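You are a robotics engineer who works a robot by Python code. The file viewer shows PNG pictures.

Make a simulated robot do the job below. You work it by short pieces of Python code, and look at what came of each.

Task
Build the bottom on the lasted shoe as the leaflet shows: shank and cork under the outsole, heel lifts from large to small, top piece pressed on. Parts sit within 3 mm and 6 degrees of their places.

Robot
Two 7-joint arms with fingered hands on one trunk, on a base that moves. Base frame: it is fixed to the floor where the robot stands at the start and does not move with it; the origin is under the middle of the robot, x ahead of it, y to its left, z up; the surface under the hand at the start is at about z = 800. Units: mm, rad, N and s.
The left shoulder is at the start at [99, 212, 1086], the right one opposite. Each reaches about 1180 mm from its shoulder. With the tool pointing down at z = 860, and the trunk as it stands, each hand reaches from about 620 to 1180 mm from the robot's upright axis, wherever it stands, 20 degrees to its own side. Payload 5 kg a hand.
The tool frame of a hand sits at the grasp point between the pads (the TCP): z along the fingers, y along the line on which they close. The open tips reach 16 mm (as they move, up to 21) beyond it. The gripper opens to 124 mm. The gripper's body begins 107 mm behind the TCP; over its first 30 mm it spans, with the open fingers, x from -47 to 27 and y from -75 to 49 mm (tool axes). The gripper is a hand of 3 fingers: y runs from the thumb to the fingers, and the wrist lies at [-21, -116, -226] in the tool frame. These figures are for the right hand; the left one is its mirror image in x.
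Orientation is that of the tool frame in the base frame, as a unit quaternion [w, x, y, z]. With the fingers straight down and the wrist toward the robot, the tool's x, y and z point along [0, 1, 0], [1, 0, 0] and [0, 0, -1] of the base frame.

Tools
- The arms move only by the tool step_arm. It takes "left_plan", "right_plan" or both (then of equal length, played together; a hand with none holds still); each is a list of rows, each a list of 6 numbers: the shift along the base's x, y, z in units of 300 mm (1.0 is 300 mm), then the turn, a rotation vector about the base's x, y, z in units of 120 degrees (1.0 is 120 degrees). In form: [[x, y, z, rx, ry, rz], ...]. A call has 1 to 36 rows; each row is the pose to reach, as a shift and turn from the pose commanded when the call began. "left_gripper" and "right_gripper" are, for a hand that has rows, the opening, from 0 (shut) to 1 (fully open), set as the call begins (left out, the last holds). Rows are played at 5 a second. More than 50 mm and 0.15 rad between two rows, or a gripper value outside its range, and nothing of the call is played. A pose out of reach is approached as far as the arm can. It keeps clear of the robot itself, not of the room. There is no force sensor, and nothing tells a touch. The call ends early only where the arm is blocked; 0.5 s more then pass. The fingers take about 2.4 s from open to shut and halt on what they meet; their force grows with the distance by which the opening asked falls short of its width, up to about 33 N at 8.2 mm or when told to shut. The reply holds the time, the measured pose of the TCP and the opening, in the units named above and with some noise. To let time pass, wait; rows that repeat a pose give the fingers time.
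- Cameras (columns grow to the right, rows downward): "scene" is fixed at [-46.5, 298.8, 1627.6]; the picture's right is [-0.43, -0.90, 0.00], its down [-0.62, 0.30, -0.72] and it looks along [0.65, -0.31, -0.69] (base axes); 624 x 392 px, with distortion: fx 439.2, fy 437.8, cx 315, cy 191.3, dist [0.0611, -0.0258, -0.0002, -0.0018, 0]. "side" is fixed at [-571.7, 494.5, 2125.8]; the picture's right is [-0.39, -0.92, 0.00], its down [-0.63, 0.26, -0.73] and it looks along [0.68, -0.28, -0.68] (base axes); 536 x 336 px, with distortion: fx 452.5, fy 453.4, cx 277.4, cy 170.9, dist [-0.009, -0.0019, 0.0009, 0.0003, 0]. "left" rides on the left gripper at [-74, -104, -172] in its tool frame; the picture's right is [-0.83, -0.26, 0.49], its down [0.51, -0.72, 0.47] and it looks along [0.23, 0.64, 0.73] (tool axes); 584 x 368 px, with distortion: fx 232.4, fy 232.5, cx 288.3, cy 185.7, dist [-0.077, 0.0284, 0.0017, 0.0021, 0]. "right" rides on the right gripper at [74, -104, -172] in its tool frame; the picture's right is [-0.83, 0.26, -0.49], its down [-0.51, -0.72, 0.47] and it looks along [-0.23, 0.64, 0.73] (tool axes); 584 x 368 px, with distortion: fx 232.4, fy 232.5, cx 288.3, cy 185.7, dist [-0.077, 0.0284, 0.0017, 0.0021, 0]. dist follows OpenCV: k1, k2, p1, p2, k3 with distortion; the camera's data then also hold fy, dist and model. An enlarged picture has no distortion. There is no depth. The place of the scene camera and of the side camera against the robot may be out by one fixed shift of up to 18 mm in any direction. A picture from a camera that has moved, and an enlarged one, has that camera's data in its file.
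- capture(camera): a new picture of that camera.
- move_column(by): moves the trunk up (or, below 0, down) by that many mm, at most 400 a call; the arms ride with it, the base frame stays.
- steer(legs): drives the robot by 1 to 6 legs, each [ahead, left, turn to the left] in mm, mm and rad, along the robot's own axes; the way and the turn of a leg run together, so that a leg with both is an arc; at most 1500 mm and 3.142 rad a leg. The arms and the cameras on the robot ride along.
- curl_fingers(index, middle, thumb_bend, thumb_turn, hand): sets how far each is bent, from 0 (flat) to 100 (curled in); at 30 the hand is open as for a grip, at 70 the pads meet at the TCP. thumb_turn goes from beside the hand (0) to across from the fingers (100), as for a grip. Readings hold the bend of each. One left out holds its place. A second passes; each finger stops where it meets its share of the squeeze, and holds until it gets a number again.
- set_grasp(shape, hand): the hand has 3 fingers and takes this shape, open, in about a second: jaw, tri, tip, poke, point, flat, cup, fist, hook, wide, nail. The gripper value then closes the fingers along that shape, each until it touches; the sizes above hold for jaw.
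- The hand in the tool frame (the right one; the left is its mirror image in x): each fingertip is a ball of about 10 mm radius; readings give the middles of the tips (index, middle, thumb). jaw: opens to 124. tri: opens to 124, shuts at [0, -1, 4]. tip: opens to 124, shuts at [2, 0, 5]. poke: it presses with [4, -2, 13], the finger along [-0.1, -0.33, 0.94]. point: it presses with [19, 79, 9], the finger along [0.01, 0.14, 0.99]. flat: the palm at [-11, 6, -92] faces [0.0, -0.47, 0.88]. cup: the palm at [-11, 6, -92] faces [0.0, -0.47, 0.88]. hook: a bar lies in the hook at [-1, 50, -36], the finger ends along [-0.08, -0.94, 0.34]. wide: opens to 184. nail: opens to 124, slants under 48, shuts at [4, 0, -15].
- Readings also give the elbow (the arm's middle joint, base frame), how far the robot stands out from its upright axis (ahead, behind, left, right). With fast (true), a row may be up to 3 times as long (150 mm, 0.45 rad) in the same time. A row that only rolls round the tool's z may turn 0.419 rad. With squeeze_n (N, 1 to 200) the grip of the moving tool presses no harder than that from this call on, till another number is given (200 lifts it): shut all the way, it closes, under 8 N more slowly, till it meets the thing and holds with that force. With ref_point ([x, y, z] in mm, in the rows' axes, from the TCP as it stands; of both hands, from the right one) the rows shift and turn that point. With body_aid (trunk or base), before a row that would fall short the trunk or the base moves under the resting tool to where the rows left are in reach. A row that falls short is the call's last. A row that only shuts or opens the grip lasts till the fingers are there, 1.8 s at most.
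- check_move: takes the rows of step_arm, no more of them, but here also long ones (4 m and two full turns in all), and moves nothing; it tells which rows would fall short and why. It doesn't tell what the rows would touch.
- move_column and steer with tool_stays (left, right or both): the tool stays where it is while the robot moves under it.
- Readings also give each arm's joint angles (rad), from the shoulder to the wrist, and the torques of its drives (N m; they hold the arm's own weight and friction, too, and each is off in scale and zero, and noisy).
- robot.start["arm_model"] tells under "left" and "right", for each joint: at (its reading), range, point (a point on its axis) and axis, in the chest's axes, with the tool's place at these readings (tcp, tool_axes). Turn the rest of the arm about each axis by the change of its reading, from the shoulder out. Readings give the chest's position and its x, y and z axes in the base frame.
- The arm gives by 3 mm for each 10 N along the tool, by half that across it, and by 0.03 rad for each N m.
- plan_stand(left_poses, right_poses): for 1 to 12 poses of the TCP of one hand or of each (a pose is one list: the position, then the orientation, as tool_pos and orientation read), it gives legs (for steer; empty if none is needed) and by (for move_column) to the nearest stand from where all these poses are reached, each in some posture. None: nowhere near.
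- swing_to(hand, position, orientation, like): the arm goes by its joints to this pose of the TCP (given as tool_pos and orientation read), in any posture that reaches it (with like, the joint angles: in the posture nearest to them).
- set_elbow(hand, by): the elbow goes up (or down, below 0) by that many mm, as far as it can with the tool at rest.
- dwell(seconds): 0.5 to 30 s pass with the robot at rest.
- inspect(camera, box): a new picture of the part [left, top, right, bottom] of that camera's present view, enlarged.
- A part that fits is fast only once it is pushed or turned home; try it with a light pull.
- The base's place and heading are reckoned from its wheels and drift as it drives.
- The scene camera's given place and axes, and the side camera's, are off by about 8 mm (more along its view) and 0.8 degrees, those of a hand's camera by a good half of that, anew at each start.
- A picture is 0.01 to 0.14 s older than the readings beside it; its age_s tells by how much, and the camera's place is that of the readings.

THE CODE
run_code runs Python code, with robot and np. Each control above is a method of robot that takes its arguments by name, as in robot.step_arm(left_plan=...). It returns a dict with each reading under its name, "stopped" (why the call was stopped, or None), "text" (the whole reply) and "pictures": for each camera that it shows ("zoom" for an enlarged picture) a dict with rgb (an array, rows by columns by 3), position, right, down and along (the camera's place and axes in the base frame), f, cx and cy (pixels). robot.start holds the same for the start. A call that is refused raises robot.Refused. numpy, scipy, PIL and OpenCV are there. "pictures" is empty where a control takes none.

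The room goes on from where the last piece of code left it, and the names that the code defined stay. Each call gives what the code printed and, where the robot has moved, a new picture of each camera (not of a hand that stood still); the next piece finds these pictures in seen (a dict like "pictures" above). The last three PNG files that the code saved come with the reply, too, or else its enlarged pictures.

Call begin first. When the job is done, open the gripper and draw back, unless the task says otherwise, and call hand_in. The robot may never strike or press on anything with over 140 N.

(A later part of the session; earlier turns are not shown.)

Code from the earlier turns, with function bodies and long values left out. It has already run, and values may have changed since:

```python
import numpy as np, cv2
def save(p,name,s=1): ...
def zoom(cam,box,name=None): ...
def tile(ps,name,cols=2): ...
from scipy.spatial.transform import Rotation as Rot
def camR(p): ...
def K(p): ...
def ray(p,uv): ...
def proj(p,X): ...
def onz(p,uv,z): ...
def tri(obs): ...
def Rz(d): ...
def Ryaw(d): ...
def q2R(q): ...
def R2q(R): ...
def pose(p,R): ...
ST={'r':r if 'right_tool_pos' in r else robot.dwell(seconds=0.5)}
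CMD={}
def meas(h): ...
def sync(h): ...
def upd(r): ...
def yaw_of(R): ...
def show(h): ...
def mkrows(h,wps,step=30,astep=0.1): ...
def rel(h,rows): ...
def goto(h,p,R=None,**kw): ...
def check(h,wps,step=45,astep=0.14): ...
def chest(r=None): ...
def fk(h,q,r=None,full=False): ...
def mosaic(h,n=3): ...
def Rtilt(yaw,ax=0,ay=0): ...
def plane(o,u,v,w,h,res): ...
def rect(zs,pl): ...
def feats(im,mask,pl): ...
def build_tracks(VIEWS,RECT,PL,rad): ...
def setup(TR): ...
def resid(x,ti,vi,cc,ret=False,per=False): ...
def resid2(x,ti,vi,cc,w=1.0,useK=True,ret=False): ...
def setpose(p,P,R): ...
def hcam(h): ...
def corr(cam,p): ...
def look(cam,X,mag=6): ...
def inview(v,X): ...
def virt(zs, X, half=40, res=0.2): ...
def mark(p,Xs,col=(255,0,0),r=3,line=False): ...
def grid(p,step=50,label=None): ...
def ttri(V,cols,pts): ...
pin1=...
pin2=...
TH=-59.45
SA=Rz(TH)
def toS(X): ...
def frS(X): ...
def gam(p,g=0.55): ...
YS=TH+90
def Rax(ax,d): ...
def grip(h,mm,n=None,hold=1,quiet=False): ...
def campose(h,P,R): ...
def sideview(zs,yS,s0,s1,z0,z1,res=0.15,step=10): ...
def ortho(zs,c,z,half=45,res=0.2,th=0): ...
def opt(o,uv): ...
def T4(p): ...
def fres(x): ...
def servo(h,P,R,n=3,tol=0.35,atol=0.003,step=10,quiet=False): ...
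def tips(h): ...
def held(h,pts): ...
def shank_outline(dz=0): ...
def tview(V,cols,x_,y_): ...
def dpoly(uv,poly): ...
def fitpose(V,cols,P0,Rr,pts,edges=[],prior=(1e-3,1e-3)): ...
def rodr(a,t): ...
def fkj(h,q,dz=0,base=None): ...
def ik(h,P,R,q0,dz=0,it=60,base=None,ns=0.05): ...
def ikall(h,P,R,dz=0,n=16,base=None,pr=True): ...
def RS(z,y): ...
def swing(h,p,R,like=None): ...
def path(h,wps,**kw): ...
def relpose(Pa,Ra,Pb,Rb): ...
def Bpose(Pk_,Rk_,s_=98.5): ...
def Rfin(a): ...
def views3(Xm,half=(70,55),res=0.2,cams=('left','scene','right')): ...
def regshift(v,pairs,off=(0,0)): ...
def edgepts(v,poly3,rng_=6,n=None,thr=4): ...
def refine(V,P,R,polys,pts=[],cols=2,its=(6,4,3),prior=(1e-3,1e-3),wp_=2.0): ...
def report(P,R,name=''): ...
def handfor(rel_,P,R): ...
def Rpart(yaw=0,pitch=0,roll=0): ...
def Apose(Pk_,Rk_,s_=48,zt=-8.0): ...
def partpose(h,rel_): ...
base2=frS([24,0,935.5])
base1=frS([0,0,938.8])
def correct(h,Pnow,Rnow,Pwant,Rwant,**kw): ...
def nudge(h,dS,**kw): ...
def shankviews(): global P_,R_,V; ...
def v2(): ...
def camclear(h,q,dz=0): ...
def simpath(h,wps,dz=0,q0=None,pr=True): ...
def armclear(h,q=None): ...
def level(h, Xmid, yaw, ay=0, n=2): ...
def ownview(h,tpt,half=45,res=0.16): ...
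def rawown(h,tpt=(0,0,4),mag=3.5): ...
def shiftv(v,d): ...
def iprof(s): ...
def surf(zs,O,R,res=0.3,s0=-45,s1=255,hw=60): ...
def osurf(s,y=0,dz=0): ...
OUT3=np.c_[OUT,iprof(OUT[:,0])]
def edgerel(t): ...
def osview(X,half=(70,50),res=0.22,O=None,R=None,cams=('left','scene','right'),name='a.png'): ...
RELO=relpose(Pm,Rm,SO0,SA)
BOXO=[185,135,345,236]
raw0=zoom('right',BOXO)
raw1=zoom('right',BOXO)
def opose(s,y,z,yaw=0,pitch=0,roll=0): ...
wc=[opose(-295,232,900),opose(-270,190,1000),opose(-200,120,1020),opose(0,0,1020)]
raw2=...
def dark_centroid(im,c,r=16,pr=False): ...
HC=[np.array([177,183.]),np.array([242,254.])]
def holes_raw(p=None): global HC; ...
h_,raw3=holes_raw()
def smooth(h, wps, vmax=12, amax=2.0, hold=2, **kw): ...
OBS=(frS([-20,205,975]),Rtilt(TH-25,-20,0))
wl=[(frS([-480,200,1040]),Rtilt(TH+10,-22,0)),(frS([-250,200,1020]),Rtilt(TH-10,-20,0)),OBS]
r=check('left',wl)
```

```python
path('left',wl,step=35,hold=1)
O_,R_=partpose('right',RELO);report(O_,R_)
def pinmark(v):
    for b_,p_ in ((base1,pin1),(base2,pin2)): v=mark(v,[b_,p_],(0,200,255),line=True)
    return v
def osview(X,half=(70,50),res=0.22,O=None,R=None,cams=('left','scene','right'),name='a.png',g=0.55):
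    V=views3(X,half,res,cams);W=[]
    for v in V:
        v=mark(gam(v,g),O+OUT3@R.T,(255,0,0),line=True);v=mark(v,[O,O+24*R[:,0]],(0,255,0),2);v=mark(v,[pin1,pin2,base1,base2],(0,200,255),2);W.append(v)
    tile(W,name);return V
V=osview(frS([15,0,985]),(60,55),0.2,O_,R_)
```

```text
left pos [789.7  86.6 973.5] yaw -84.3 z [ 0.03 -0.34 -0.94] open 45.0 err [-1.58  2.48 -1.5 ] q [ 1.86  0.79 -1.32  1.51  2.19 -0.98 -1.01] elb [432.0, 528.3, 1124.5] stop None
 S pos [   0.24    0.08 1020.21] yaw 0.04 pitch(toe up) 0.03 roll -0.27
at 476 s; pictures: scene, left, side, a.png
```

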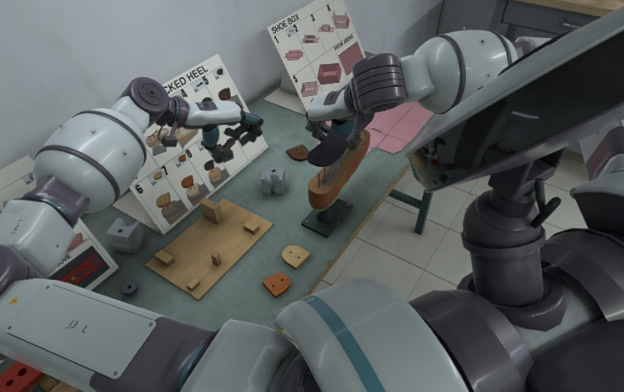

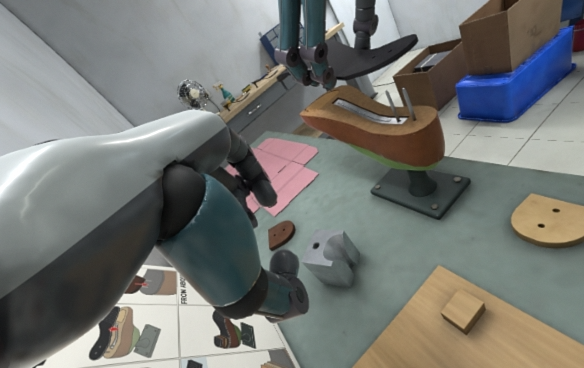

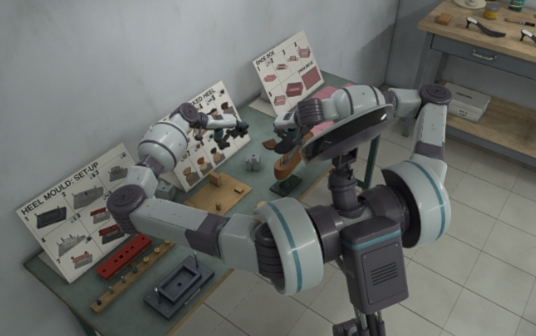

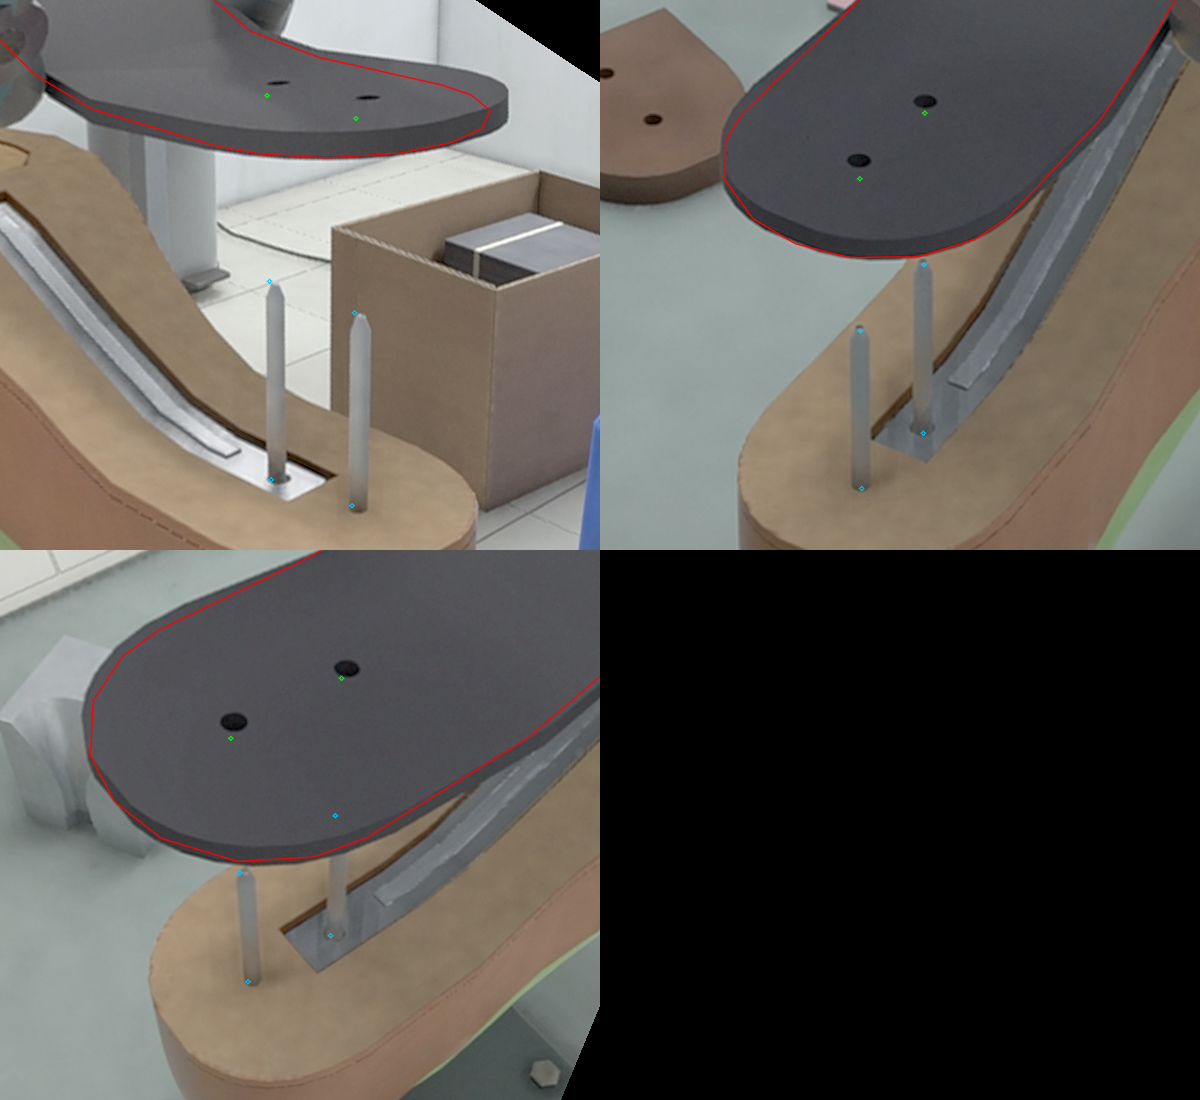

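```python
Vs=[shiftv(V[0],(6.5,1.7)),shiftv(V[1],(-0.3,-3)),shiftv(V[2],(4.5,-1.7))]
def cen(V,cols,x,y,r=16):
    h,w=V[0]['rgb'].shape[:2];i=int(y//h)*cols+int(x//w);c=dark_centroid(V[i]['rgb'],(x%w,y%h),r);return (c[0]+x//w*w,c[1]+y//h*h)
H1=[cen(V,2,*a) for a in [(368,97),(858,160),(233,721)]];H2=[cen(V,2,*a) for a in [(278,83),(925,101),(346,668)]]
print(np.round(H1,1),np.round(H2,1))
a,e=ttri(Vs,2,H1);b,e2=ttri(Vs,2,H2);print(toS(a),e,toS(b),e2,np.linalg.norm(a-b))
Pf,Rf=fitpose(Vs,2,O_,R_,[((0,0,0),x) for x in H1]+[((24,0,0),x) for x in H2],prior=(1e-3,0.05));report(Pf,Rf)
V2=views3(Pf+Rf@[100,0,5],(135,85),0.4)
V2=[shiftv(v,np.array(d)*0.5) for v,d in zip(V2,[(6.5,1.7),(-0.3,-3),(4.5,-1.7)])]
tile([mark(gam(v),Pf+OUT3@Rf.T,line=True) for v in V2],'a.png')
```

```text
[[367.5  97.3]
 [858.8 160.2]
 [233.6 721.8]] [[278.   82.6]
 [925.  101.1]
 [346.6 668.4]]
[  -0.36   -0.47 1024.53] [0.2, 0.2, 0.2] [  23.62   -0.63 1023.03] [0.0, 0.1, 0.1] 24.036767801100037
fit res [-0.8 -0.3  1.   0.3 -0.9  0.2 -0.2 -0.   0.7  0.1 -0.6 -0.1]
 S pos [  -0.33   -0.48 1024.52] yaw -0.37 pitch(toe up) -3.54 roll -0.28
at 476 s; pictures: a.png
```

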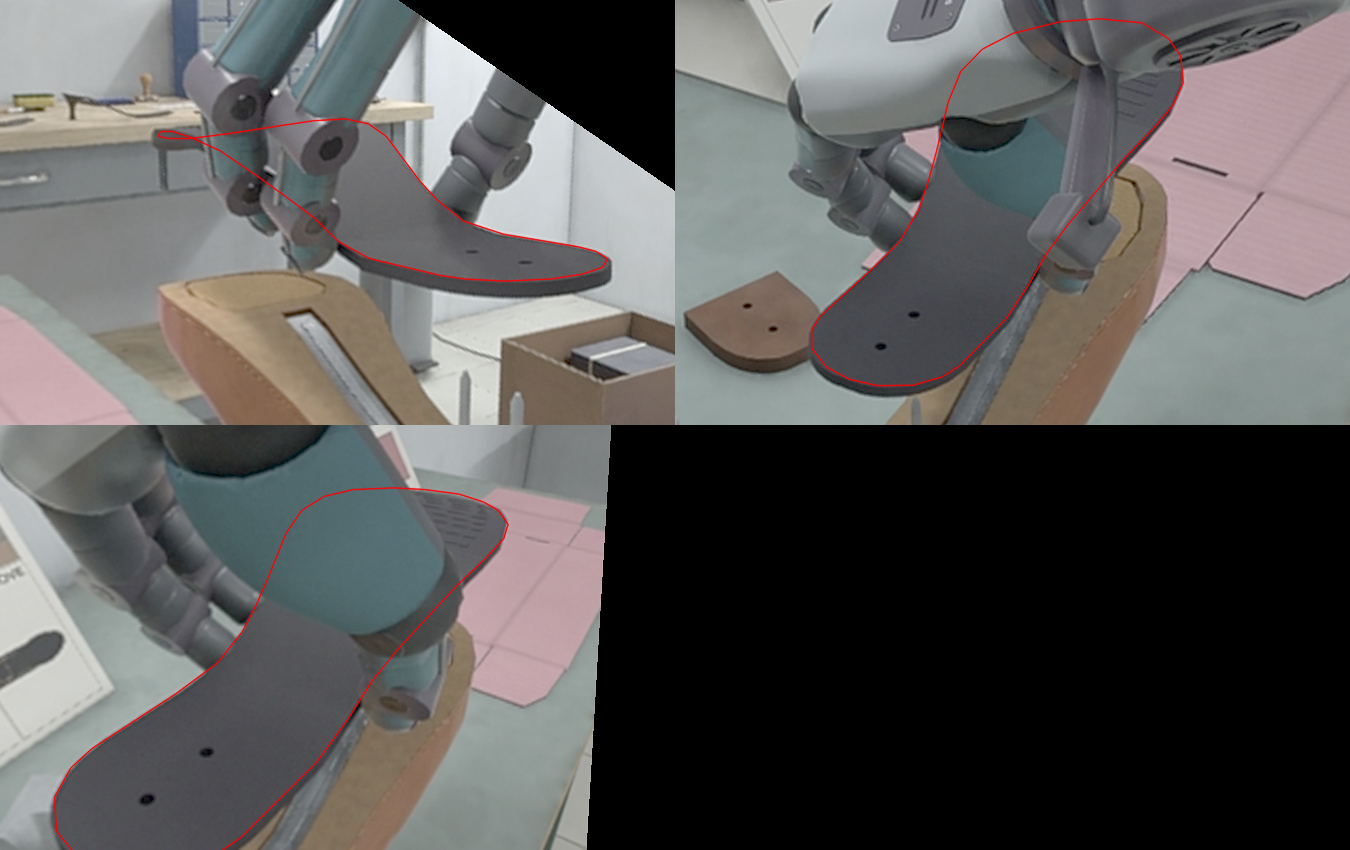

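```python
def scorrect(h,Pnow,Rnow,Pwant,Rwant,**kw):
    D=Rwant@Rnow.T;c0,Rc=CMD[h];return smooth(h,[(Pwant+D@(c0-Pnow),D@Rc)],**kw)
Pw=frS([0,0,990.5]);scorrect('right',Pf,Rf,Pw,SA,vmax=6,amax=1.5,hold=3)
print(holes_raw()[0])
V=osview(frS([12,0,972]),(50,45),0.16,Pw,SA)
```

```text
right pos [ 663.9  -99.7 1000.7] yaw 31.5 z [ 0.27 -0.39 -0.88] open 51.5 err [0.65 0.72 0.68] q [ 2.1   0.79 -1.55  2.28 -2.37  1.52 -2.35] elb [441.8, -524.9, 1203.0] stop None
[178.  181.  242.3 253.5]
at 479 s; pictures: scene, right, side, a.png
```

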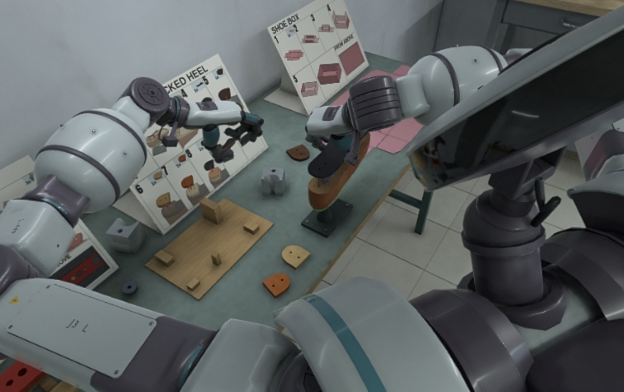

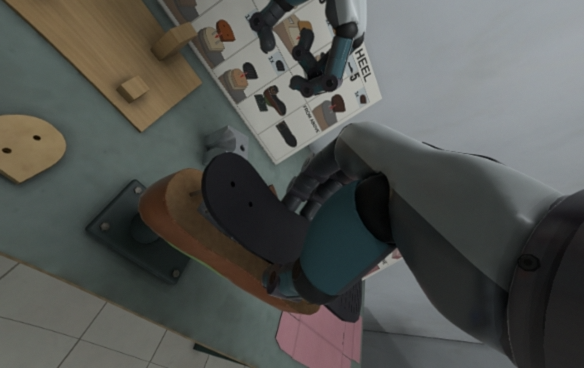

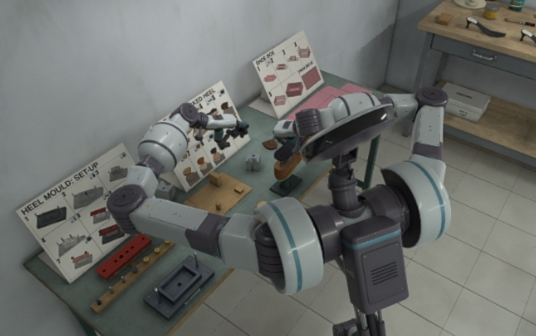

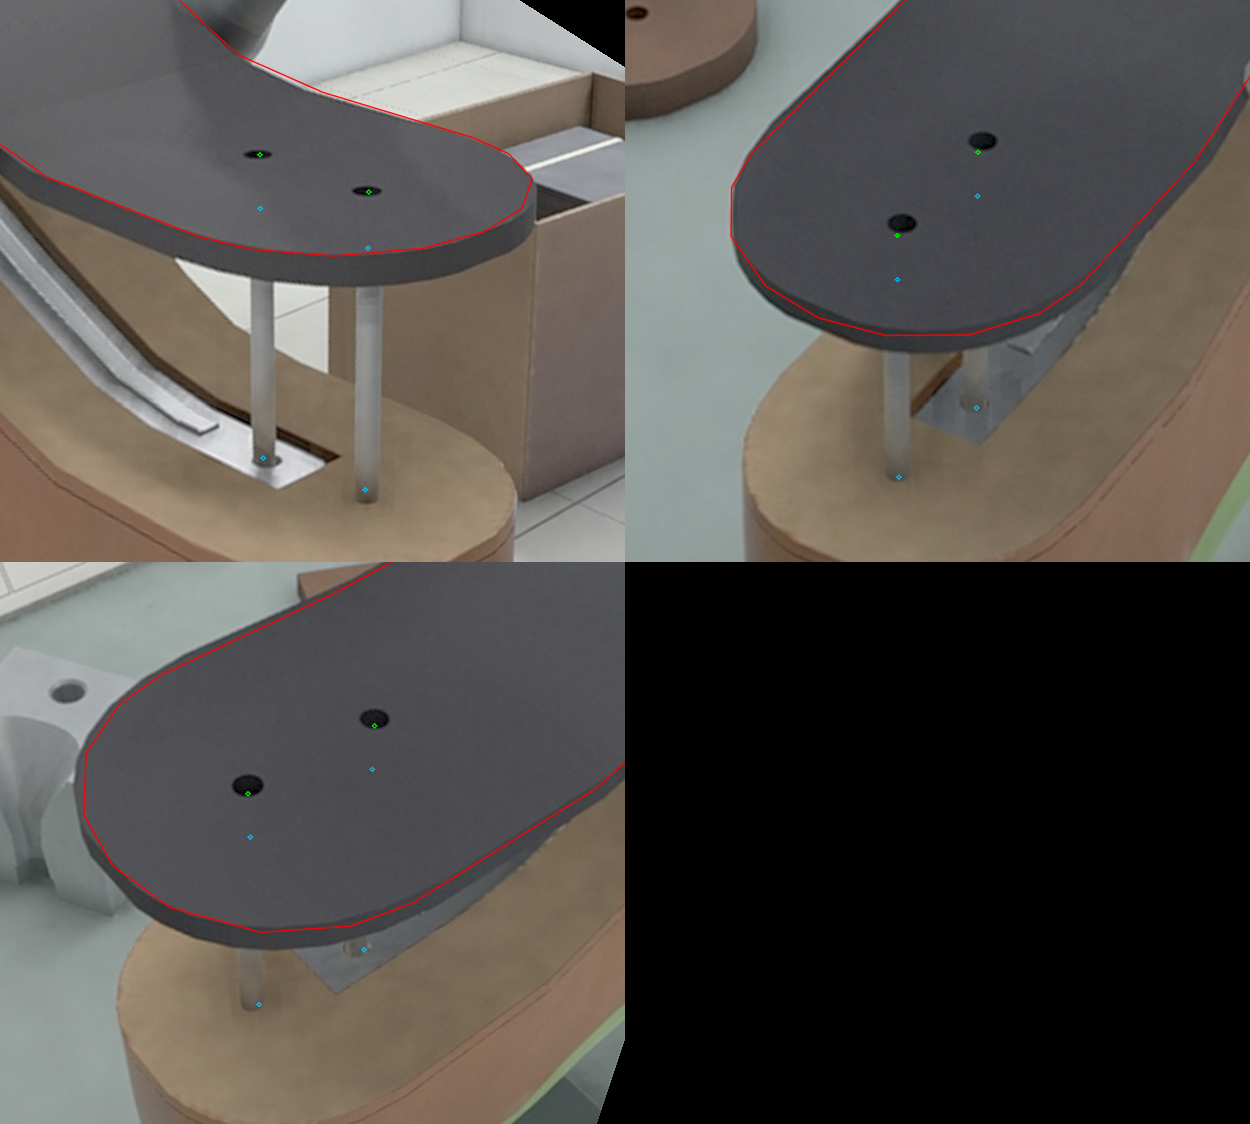

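```python
def holefit(V,shifts,h1,h2,P0,R0,cols=2,r=20):
    Vs=[shiftv(v,d) for v,d in zip(V,shifts)]
    H1=[cen(V,cols,*a,r=r) for a in h1];H2=[cen(V,cols,*a,r=r) for a in h2]
    a,e=ttri(Vs,cols,H1);b,e2=ttri(Vs,cols,H2);print('h1',toS(a),e,'h2',toS(b),e2,'d %.2f'%np.linalg.norm(a-b))
    P,R=fitpose(Vs,cols,P0,R0,[((0,0,0),x) for x in H1]+[((24,0,0),x) for x in H2],prior=(1e-3,0.05));report(P,R);return P,R,Vs
Pf,Rf,Vs=holefit(V,[(1.8,5),(-0.4,-3.75),(-6,-0.8)],[(367,191),(902,223),(248,785)],[(258,154),(982,141),(374,718)],Pw,SA)
```

```text
h1 [  1.07  -0.16 991.31] [0.2, 0.2, 0.1] h2 [ 25.15  -0.2  991.16] [0.1, 0.1, 0.1] d 24.08
fit res [-0.8 -1.  -0.8  0.7  0.7  0.5 -0.1 -0.7 -0.9  0.5  0.4  0.3]
 S pos [  1.1   -0.15 991.29] yaw -0.14 pitch(toe up) -0.24 roll -0.00
at 479 s; pictures: none, as the robot has not moved
```

```python
Pw=frS([0,0,988]);scorrect('right',Pf,Rf,Pw,SA,vmax=2,amax=1,hold=3,quiet=True)
V=osview(frS([12,0,972]),(50,45),0.16,Pw,SA,name='b.png')
print(holes_raw()[0])
```

```text
[178.  181.  242.3 253.4]
at 480 s; pictures: scene, right, side, b.png
```

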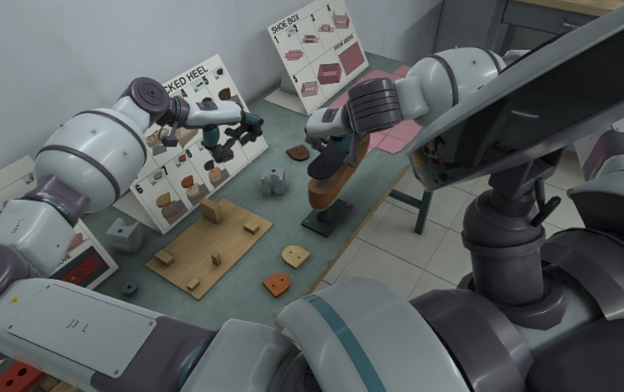

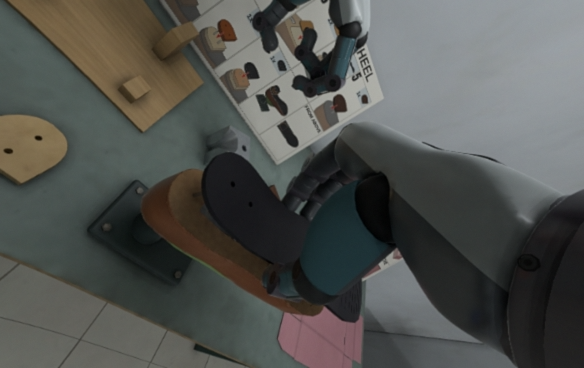

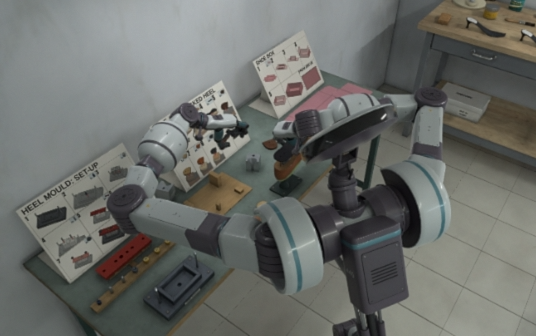

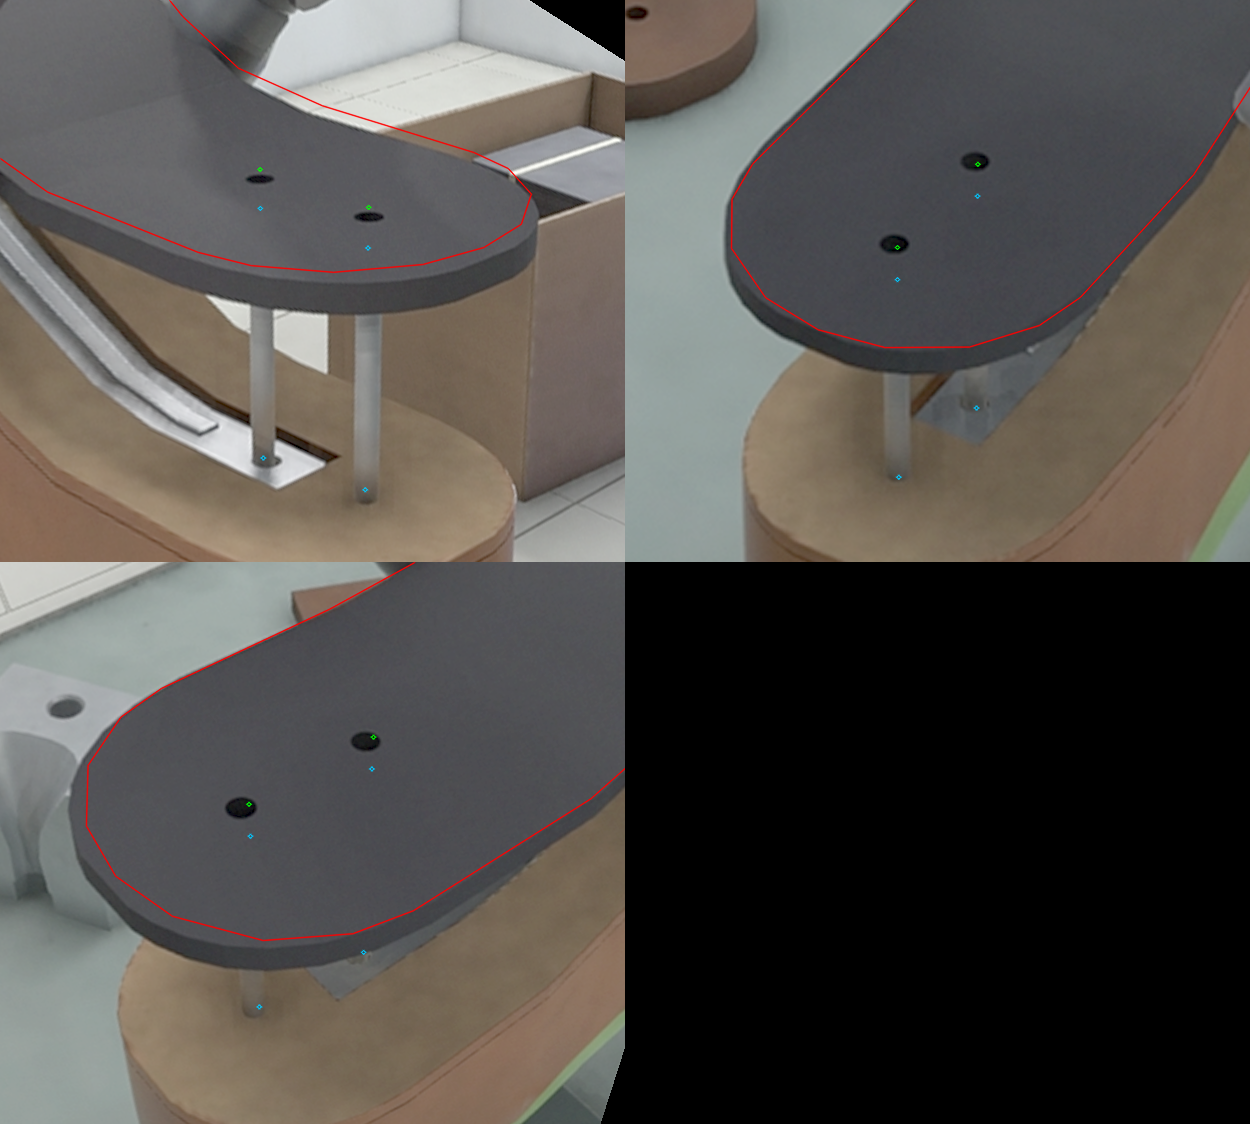

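```python
nudge('right',[0,-0.3,0],quiet=True)
smooth('right',[(CMD['right'][0]+[0,0,-11],None)],vmax=1.5,amax=1,hold=3)
Pw=frS([0,0,976.5])
V=osview(frS([12,0,968]),(50,45),0.16,Pw,SA,name='b.png')
```

```text
right pos [662.5 -98.4 985. ] yaw 31.5 z [ 0.27 -0.39 -0.88] open 51.5 err [-0.2   1.03 -1.03] q [ 2.08  0.79 -1.57  2.28 -2.4   1.51 -2.34] elb [442.6, -525.9, 1193.1] stop None
at 483 s; pictures: scene, right, side, b.png
```

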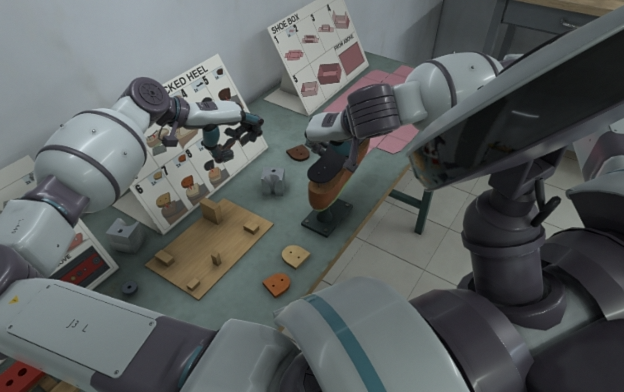

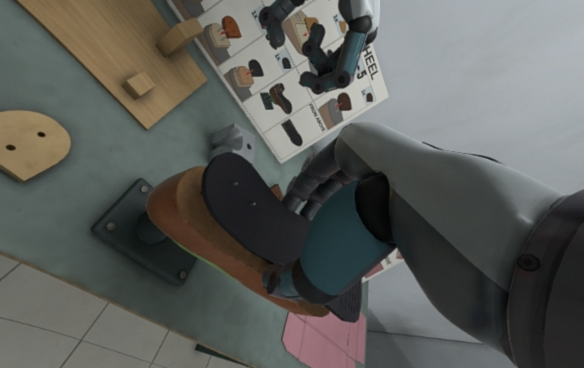

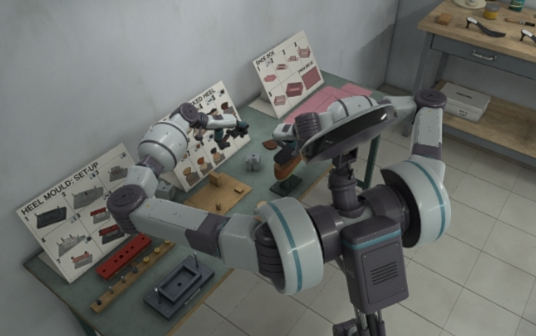

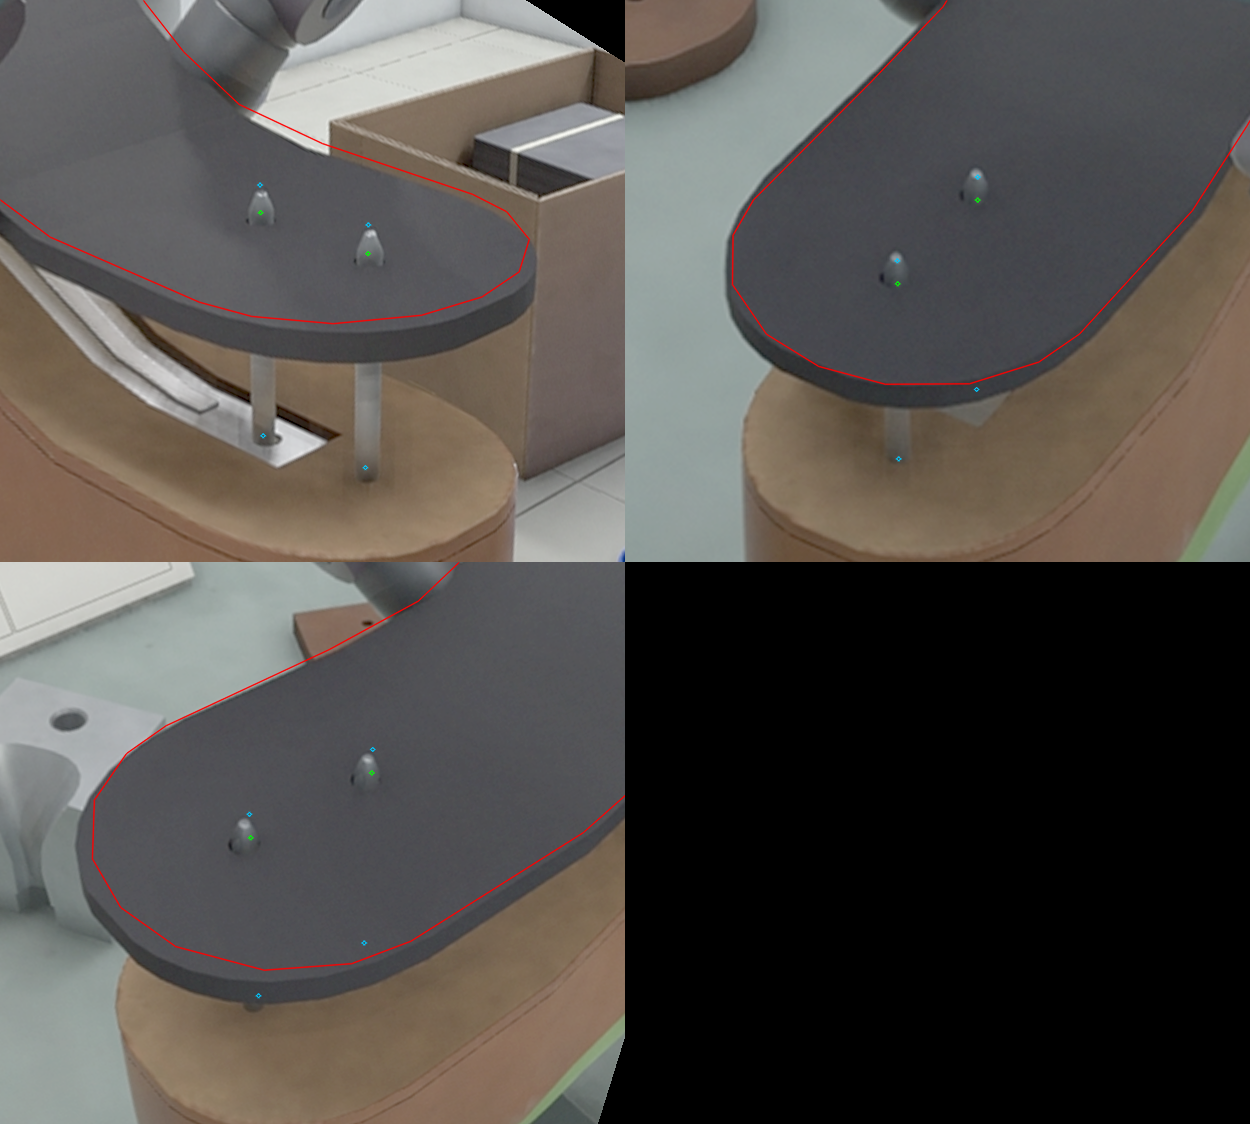

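```python
nudge('right',[0,-0.3,0],quiet=True)
smooth('right',[(CMD['right'][0]+[0,0,-14],None)],vmax=2.5,amax=1,hold=2)
raw4=zoom('right',BOXO)
Pw=frS([0,0,962.5])
V=osview(frS([12,0,958]),(50,45),0.16,Pw,SA,name='b.png')
```

```text
right pos [662.  -99.3 972.2] yaw 31.5 z [ 0.27 -0.39 -0.88] open 51.5 err [-0.44  0.28  0.17] q [ 2.06  0.79 -1.58  2.28 -2.43  1.5  -2.33] elb [443.8, -526.4, 1184.9] stop None
at 486 s; pictures: scene, right, side, b.png
```

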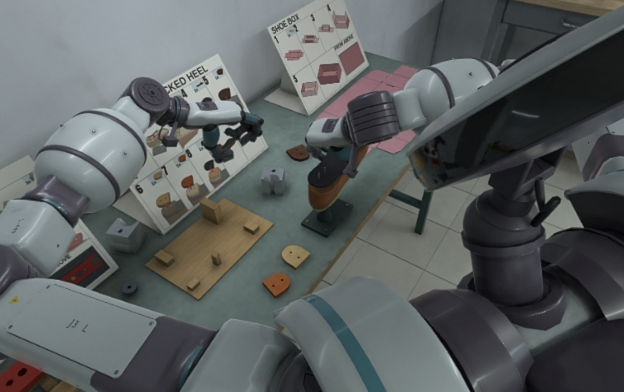

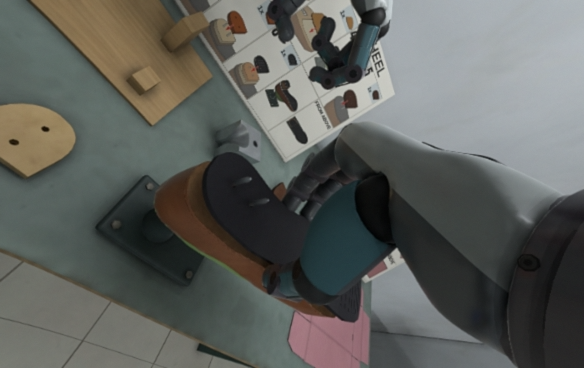

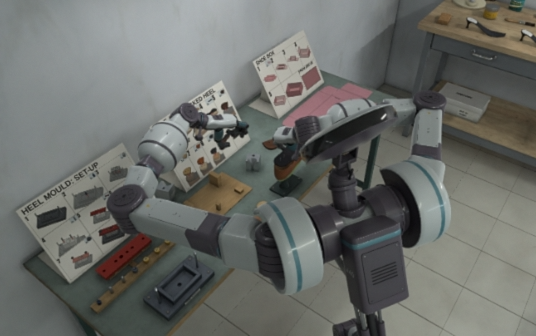

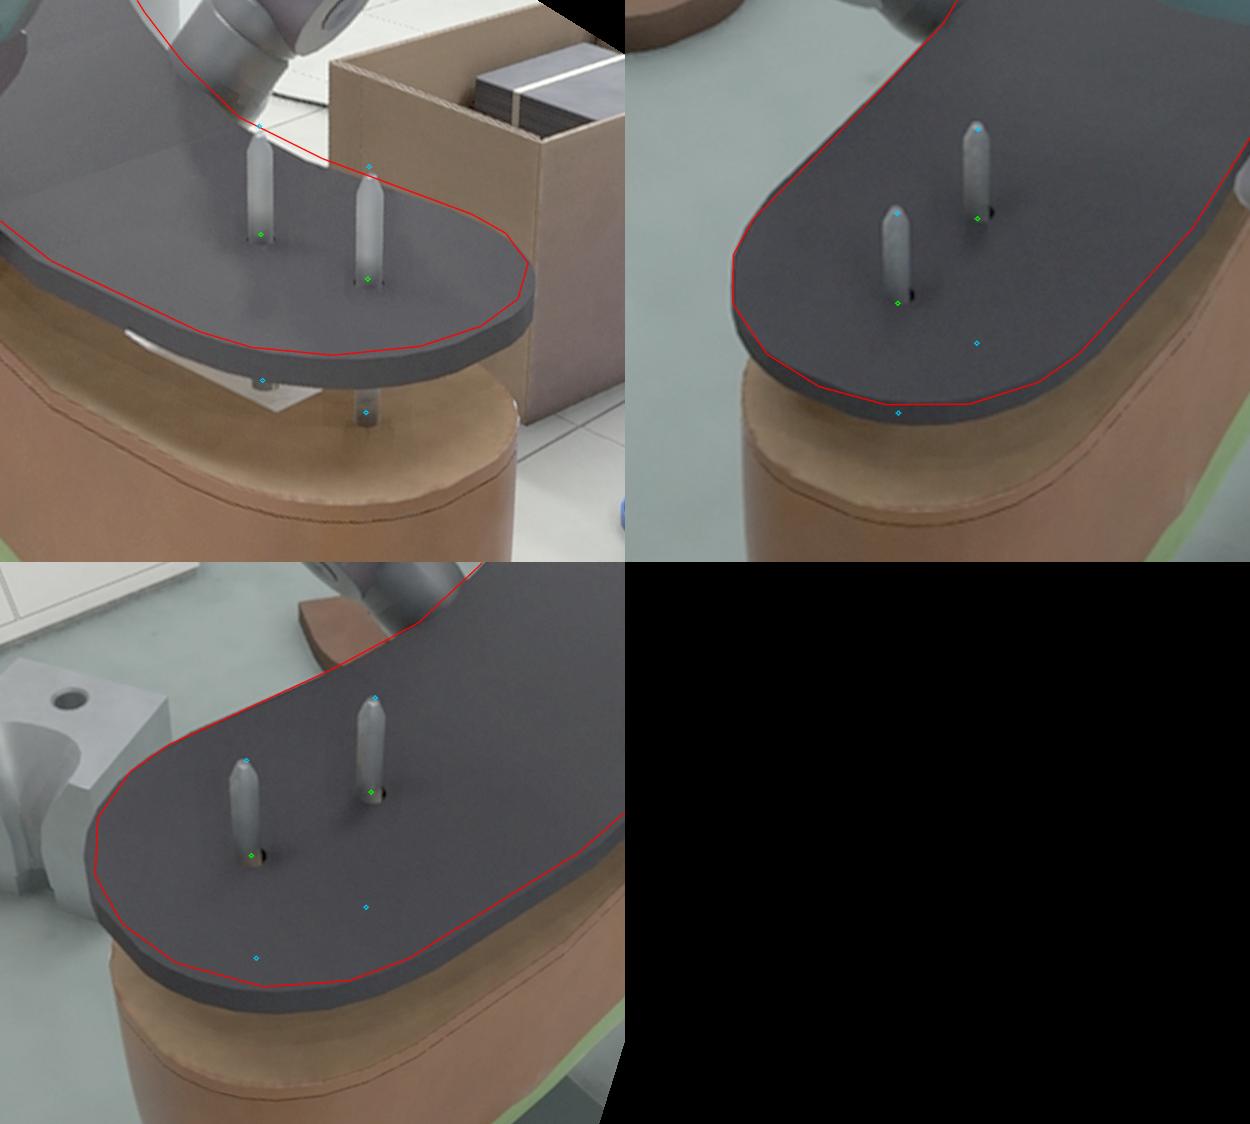

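```python
nudge('right',[-0.3,0.4,0],quiet=True)
smooth('right',[(CMD['right'][0]+[0,0,-14],None)],vmax=2.5,amax=1,hold=2)
Pw=frS([0,0,948.5])
V=osview(frS([90,0,962]),(125,80),0.36,Pw,SA,name='b.png')
```

```text
right pos [662.9 -99.9 959.3] yaw 31.5 z [ 0.27 -0.4  -0.88] open 51.5 err [ 0.27 -0.78  1.27] q [ 2.04  0.78 -1.6   2.27 -2.46  1.5  -2.32] elb [442.1, -521.0, 1177.9] stop None
at 489 s; pictures: scene, right, side, b.png
```

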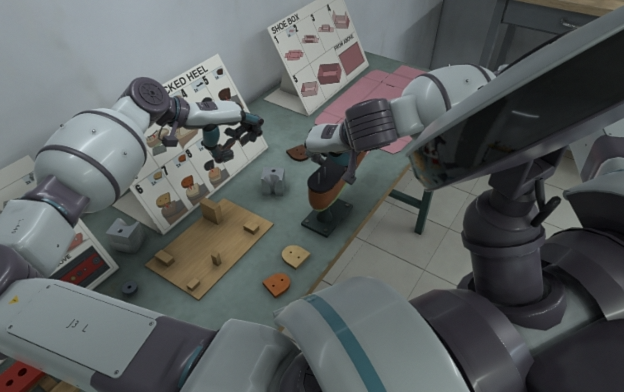

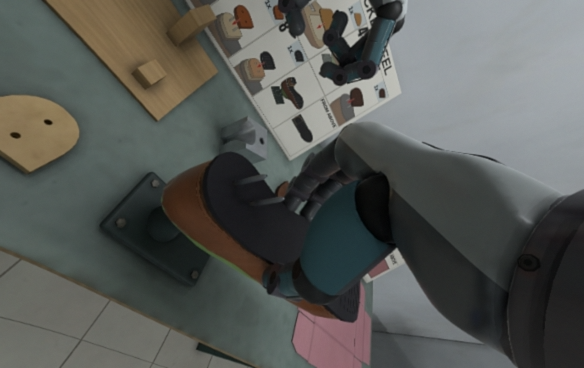

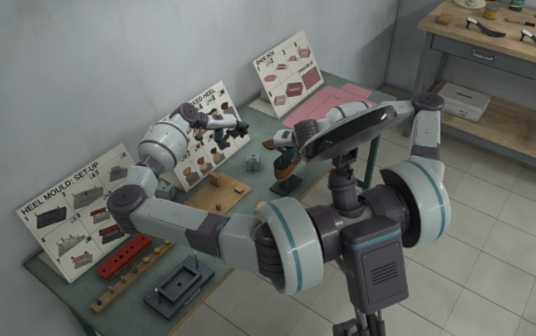

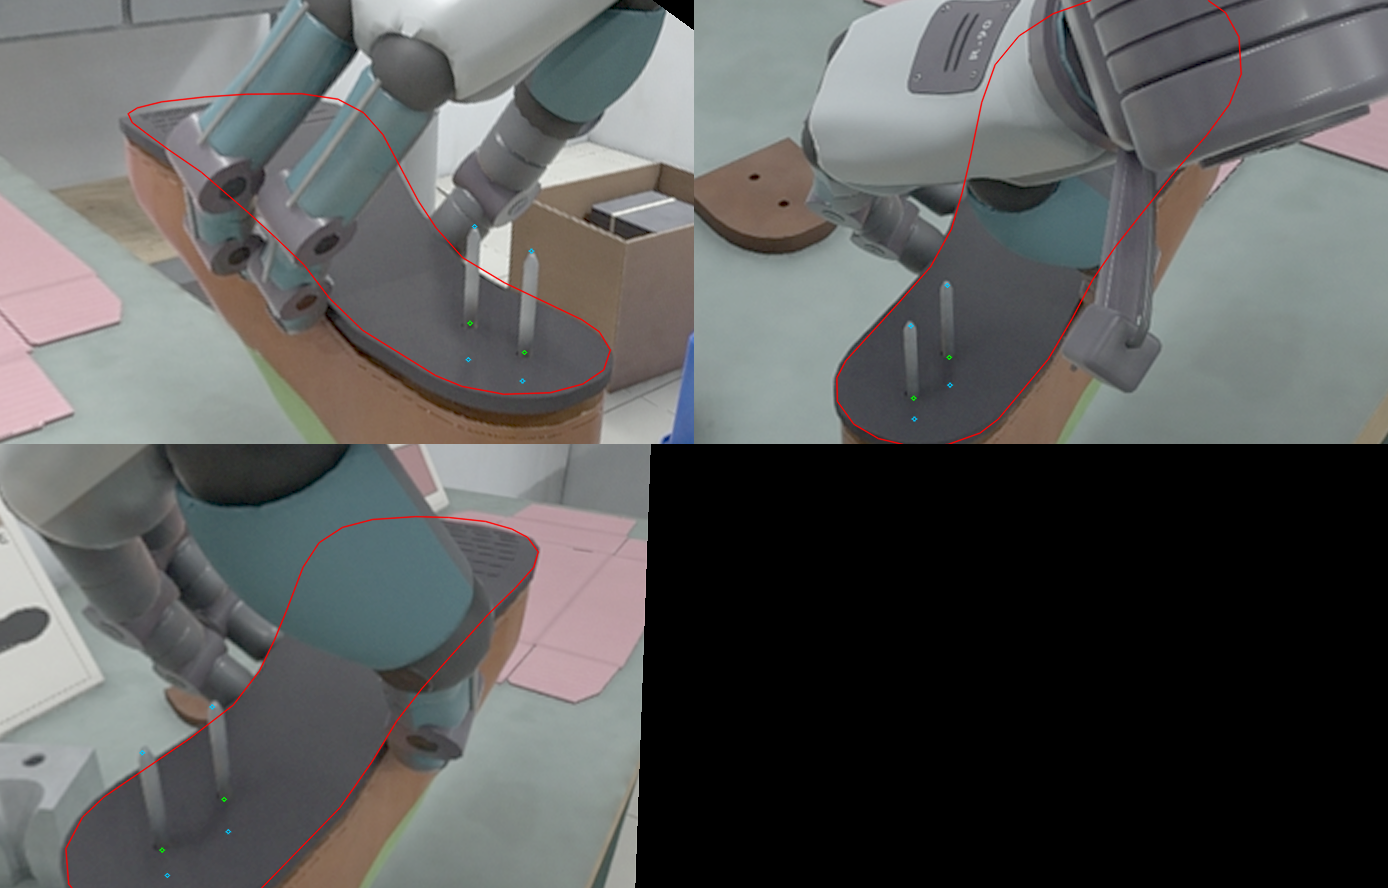

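```python
scorrect('right',frS([0,0,948.5]),Rpart(0,-0.8,0),frS([0,0,944.0]),Rpart(0,0,0),vmax=1.2,amax=1,hold=3)
Pw=frS([0,0,943.8])
V=views3(frS([185,0,975]),(62,45),0.2,('left','right'))+views3(frS([15,0,950]),(62,45),0.2,('left','right'))
tile([mark(gam(v),Pw+OUT3@SA.T,line=True) for v in V],'a.png')
```

```text
right pos [663.1 -98.4 954.7] yaw 31.5 z [ 0.27 -0.41 -0.87] open 51.5 err [0.54 0.6  0.16] q [ 2.04  0.78 -1.61  2.27 -2.47  1.51 -2.32] elb [447.7, -517.5, 1177.3] stop None
at 491 s; pictures: scene, right, side, a.png
```

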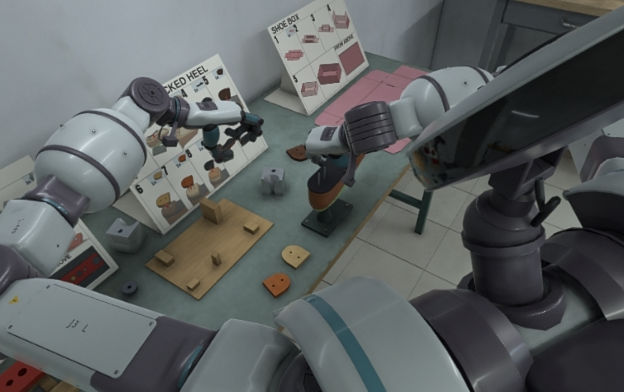

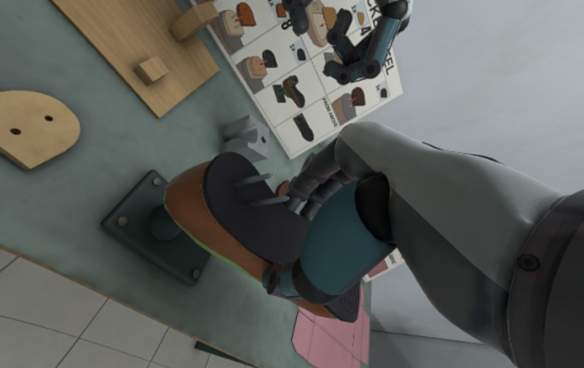

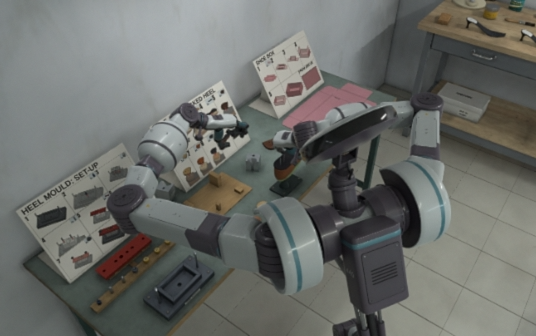

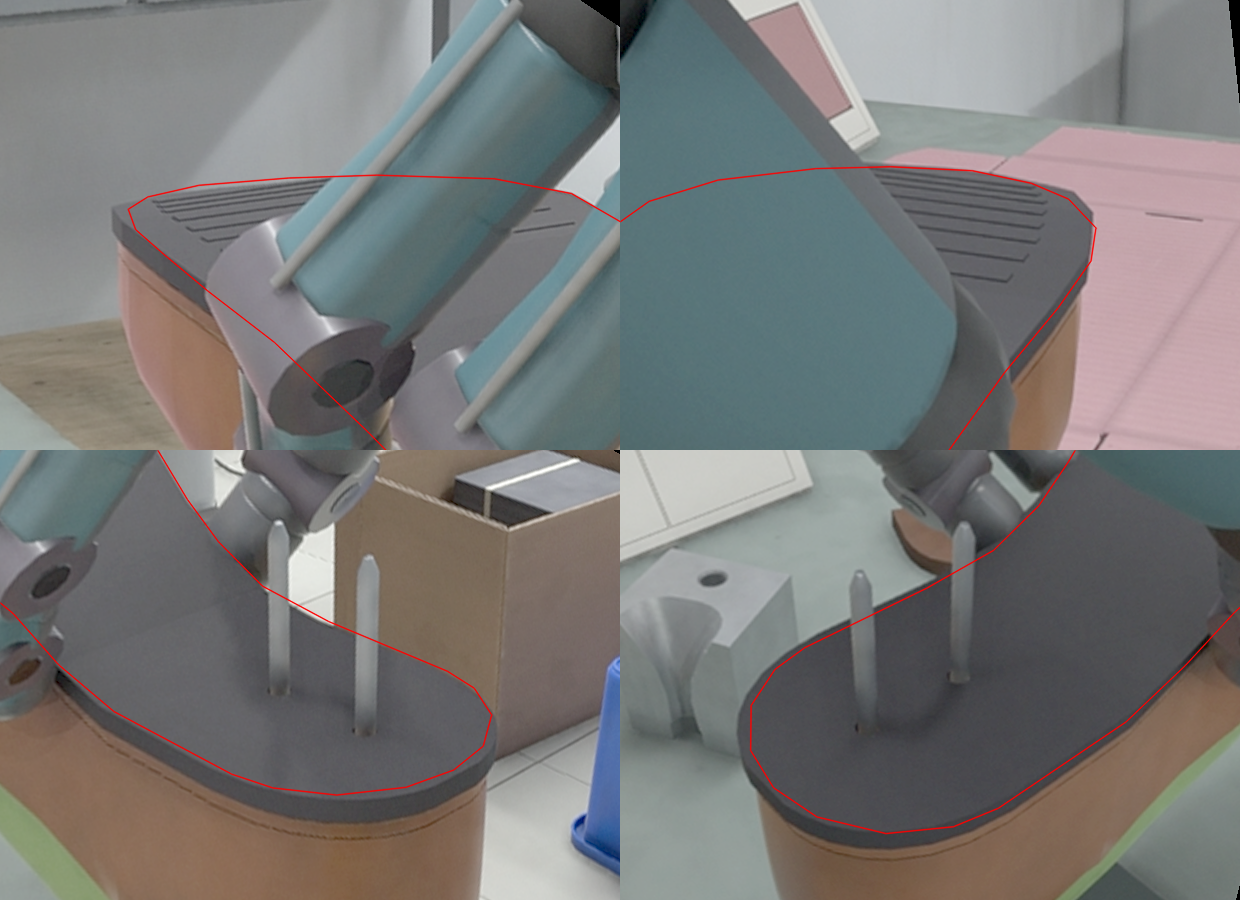

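```python
grip('right',60,hold=3)
grip('right',84,hold=3)
smooth('right',[(CMD['right'][0]+[0,0,70],None)],vmax=12,amax=3,quiet=True)
OR1=(frS([260,95,1000]),Rtilt(100,-8,0))
wr_=[(frS([170,0,1070]),Ryaw(YS))]
simpath('right',wr_);smooth('right',wr_,vmax=30,amax=8)
V=views3(frS([100,0,962]),(130,80),0.38)
tile([mark(gam(v),Pw+OUT3@SA.T,line=True) for v in V],'a.png')
```

```text
opening 60.3 tips [[9.5, 39.2, 4.9], [-14.8, 39.5, 5.0], [1.3, -41.8, 3.7]] bend [51.0, 50.0, 50.0, 100.0] None
opening 84.6 tips [[7.8, 51.0, 4.9], [-15.1, 51.2, 4.5], [0.3, -53.4, 4.7]] bend [43.0, 43.0, 43.0, 99.0] None
   [ 2.19  1.04 -1.47  2.01 -1.74  1.13 -2.64] margin 0.30 err 0.000 cam 108 elbS [ 350. -524. 1229.] wrS [ 191. -116. 1295.]
right pos [ 711.2 -183.4 1069.5] yaw 30.8 z [-0. -0. -1.] open 84.6 err [-0.11  0.3  -0.5 ] q [ 2.09  1.03 -1.34  2.01 -1.76  1.2  -2.66] elb [358.3, -603.8, 1203.6] stop None
at 498 s; pictures: scene, right, side, a.png
```

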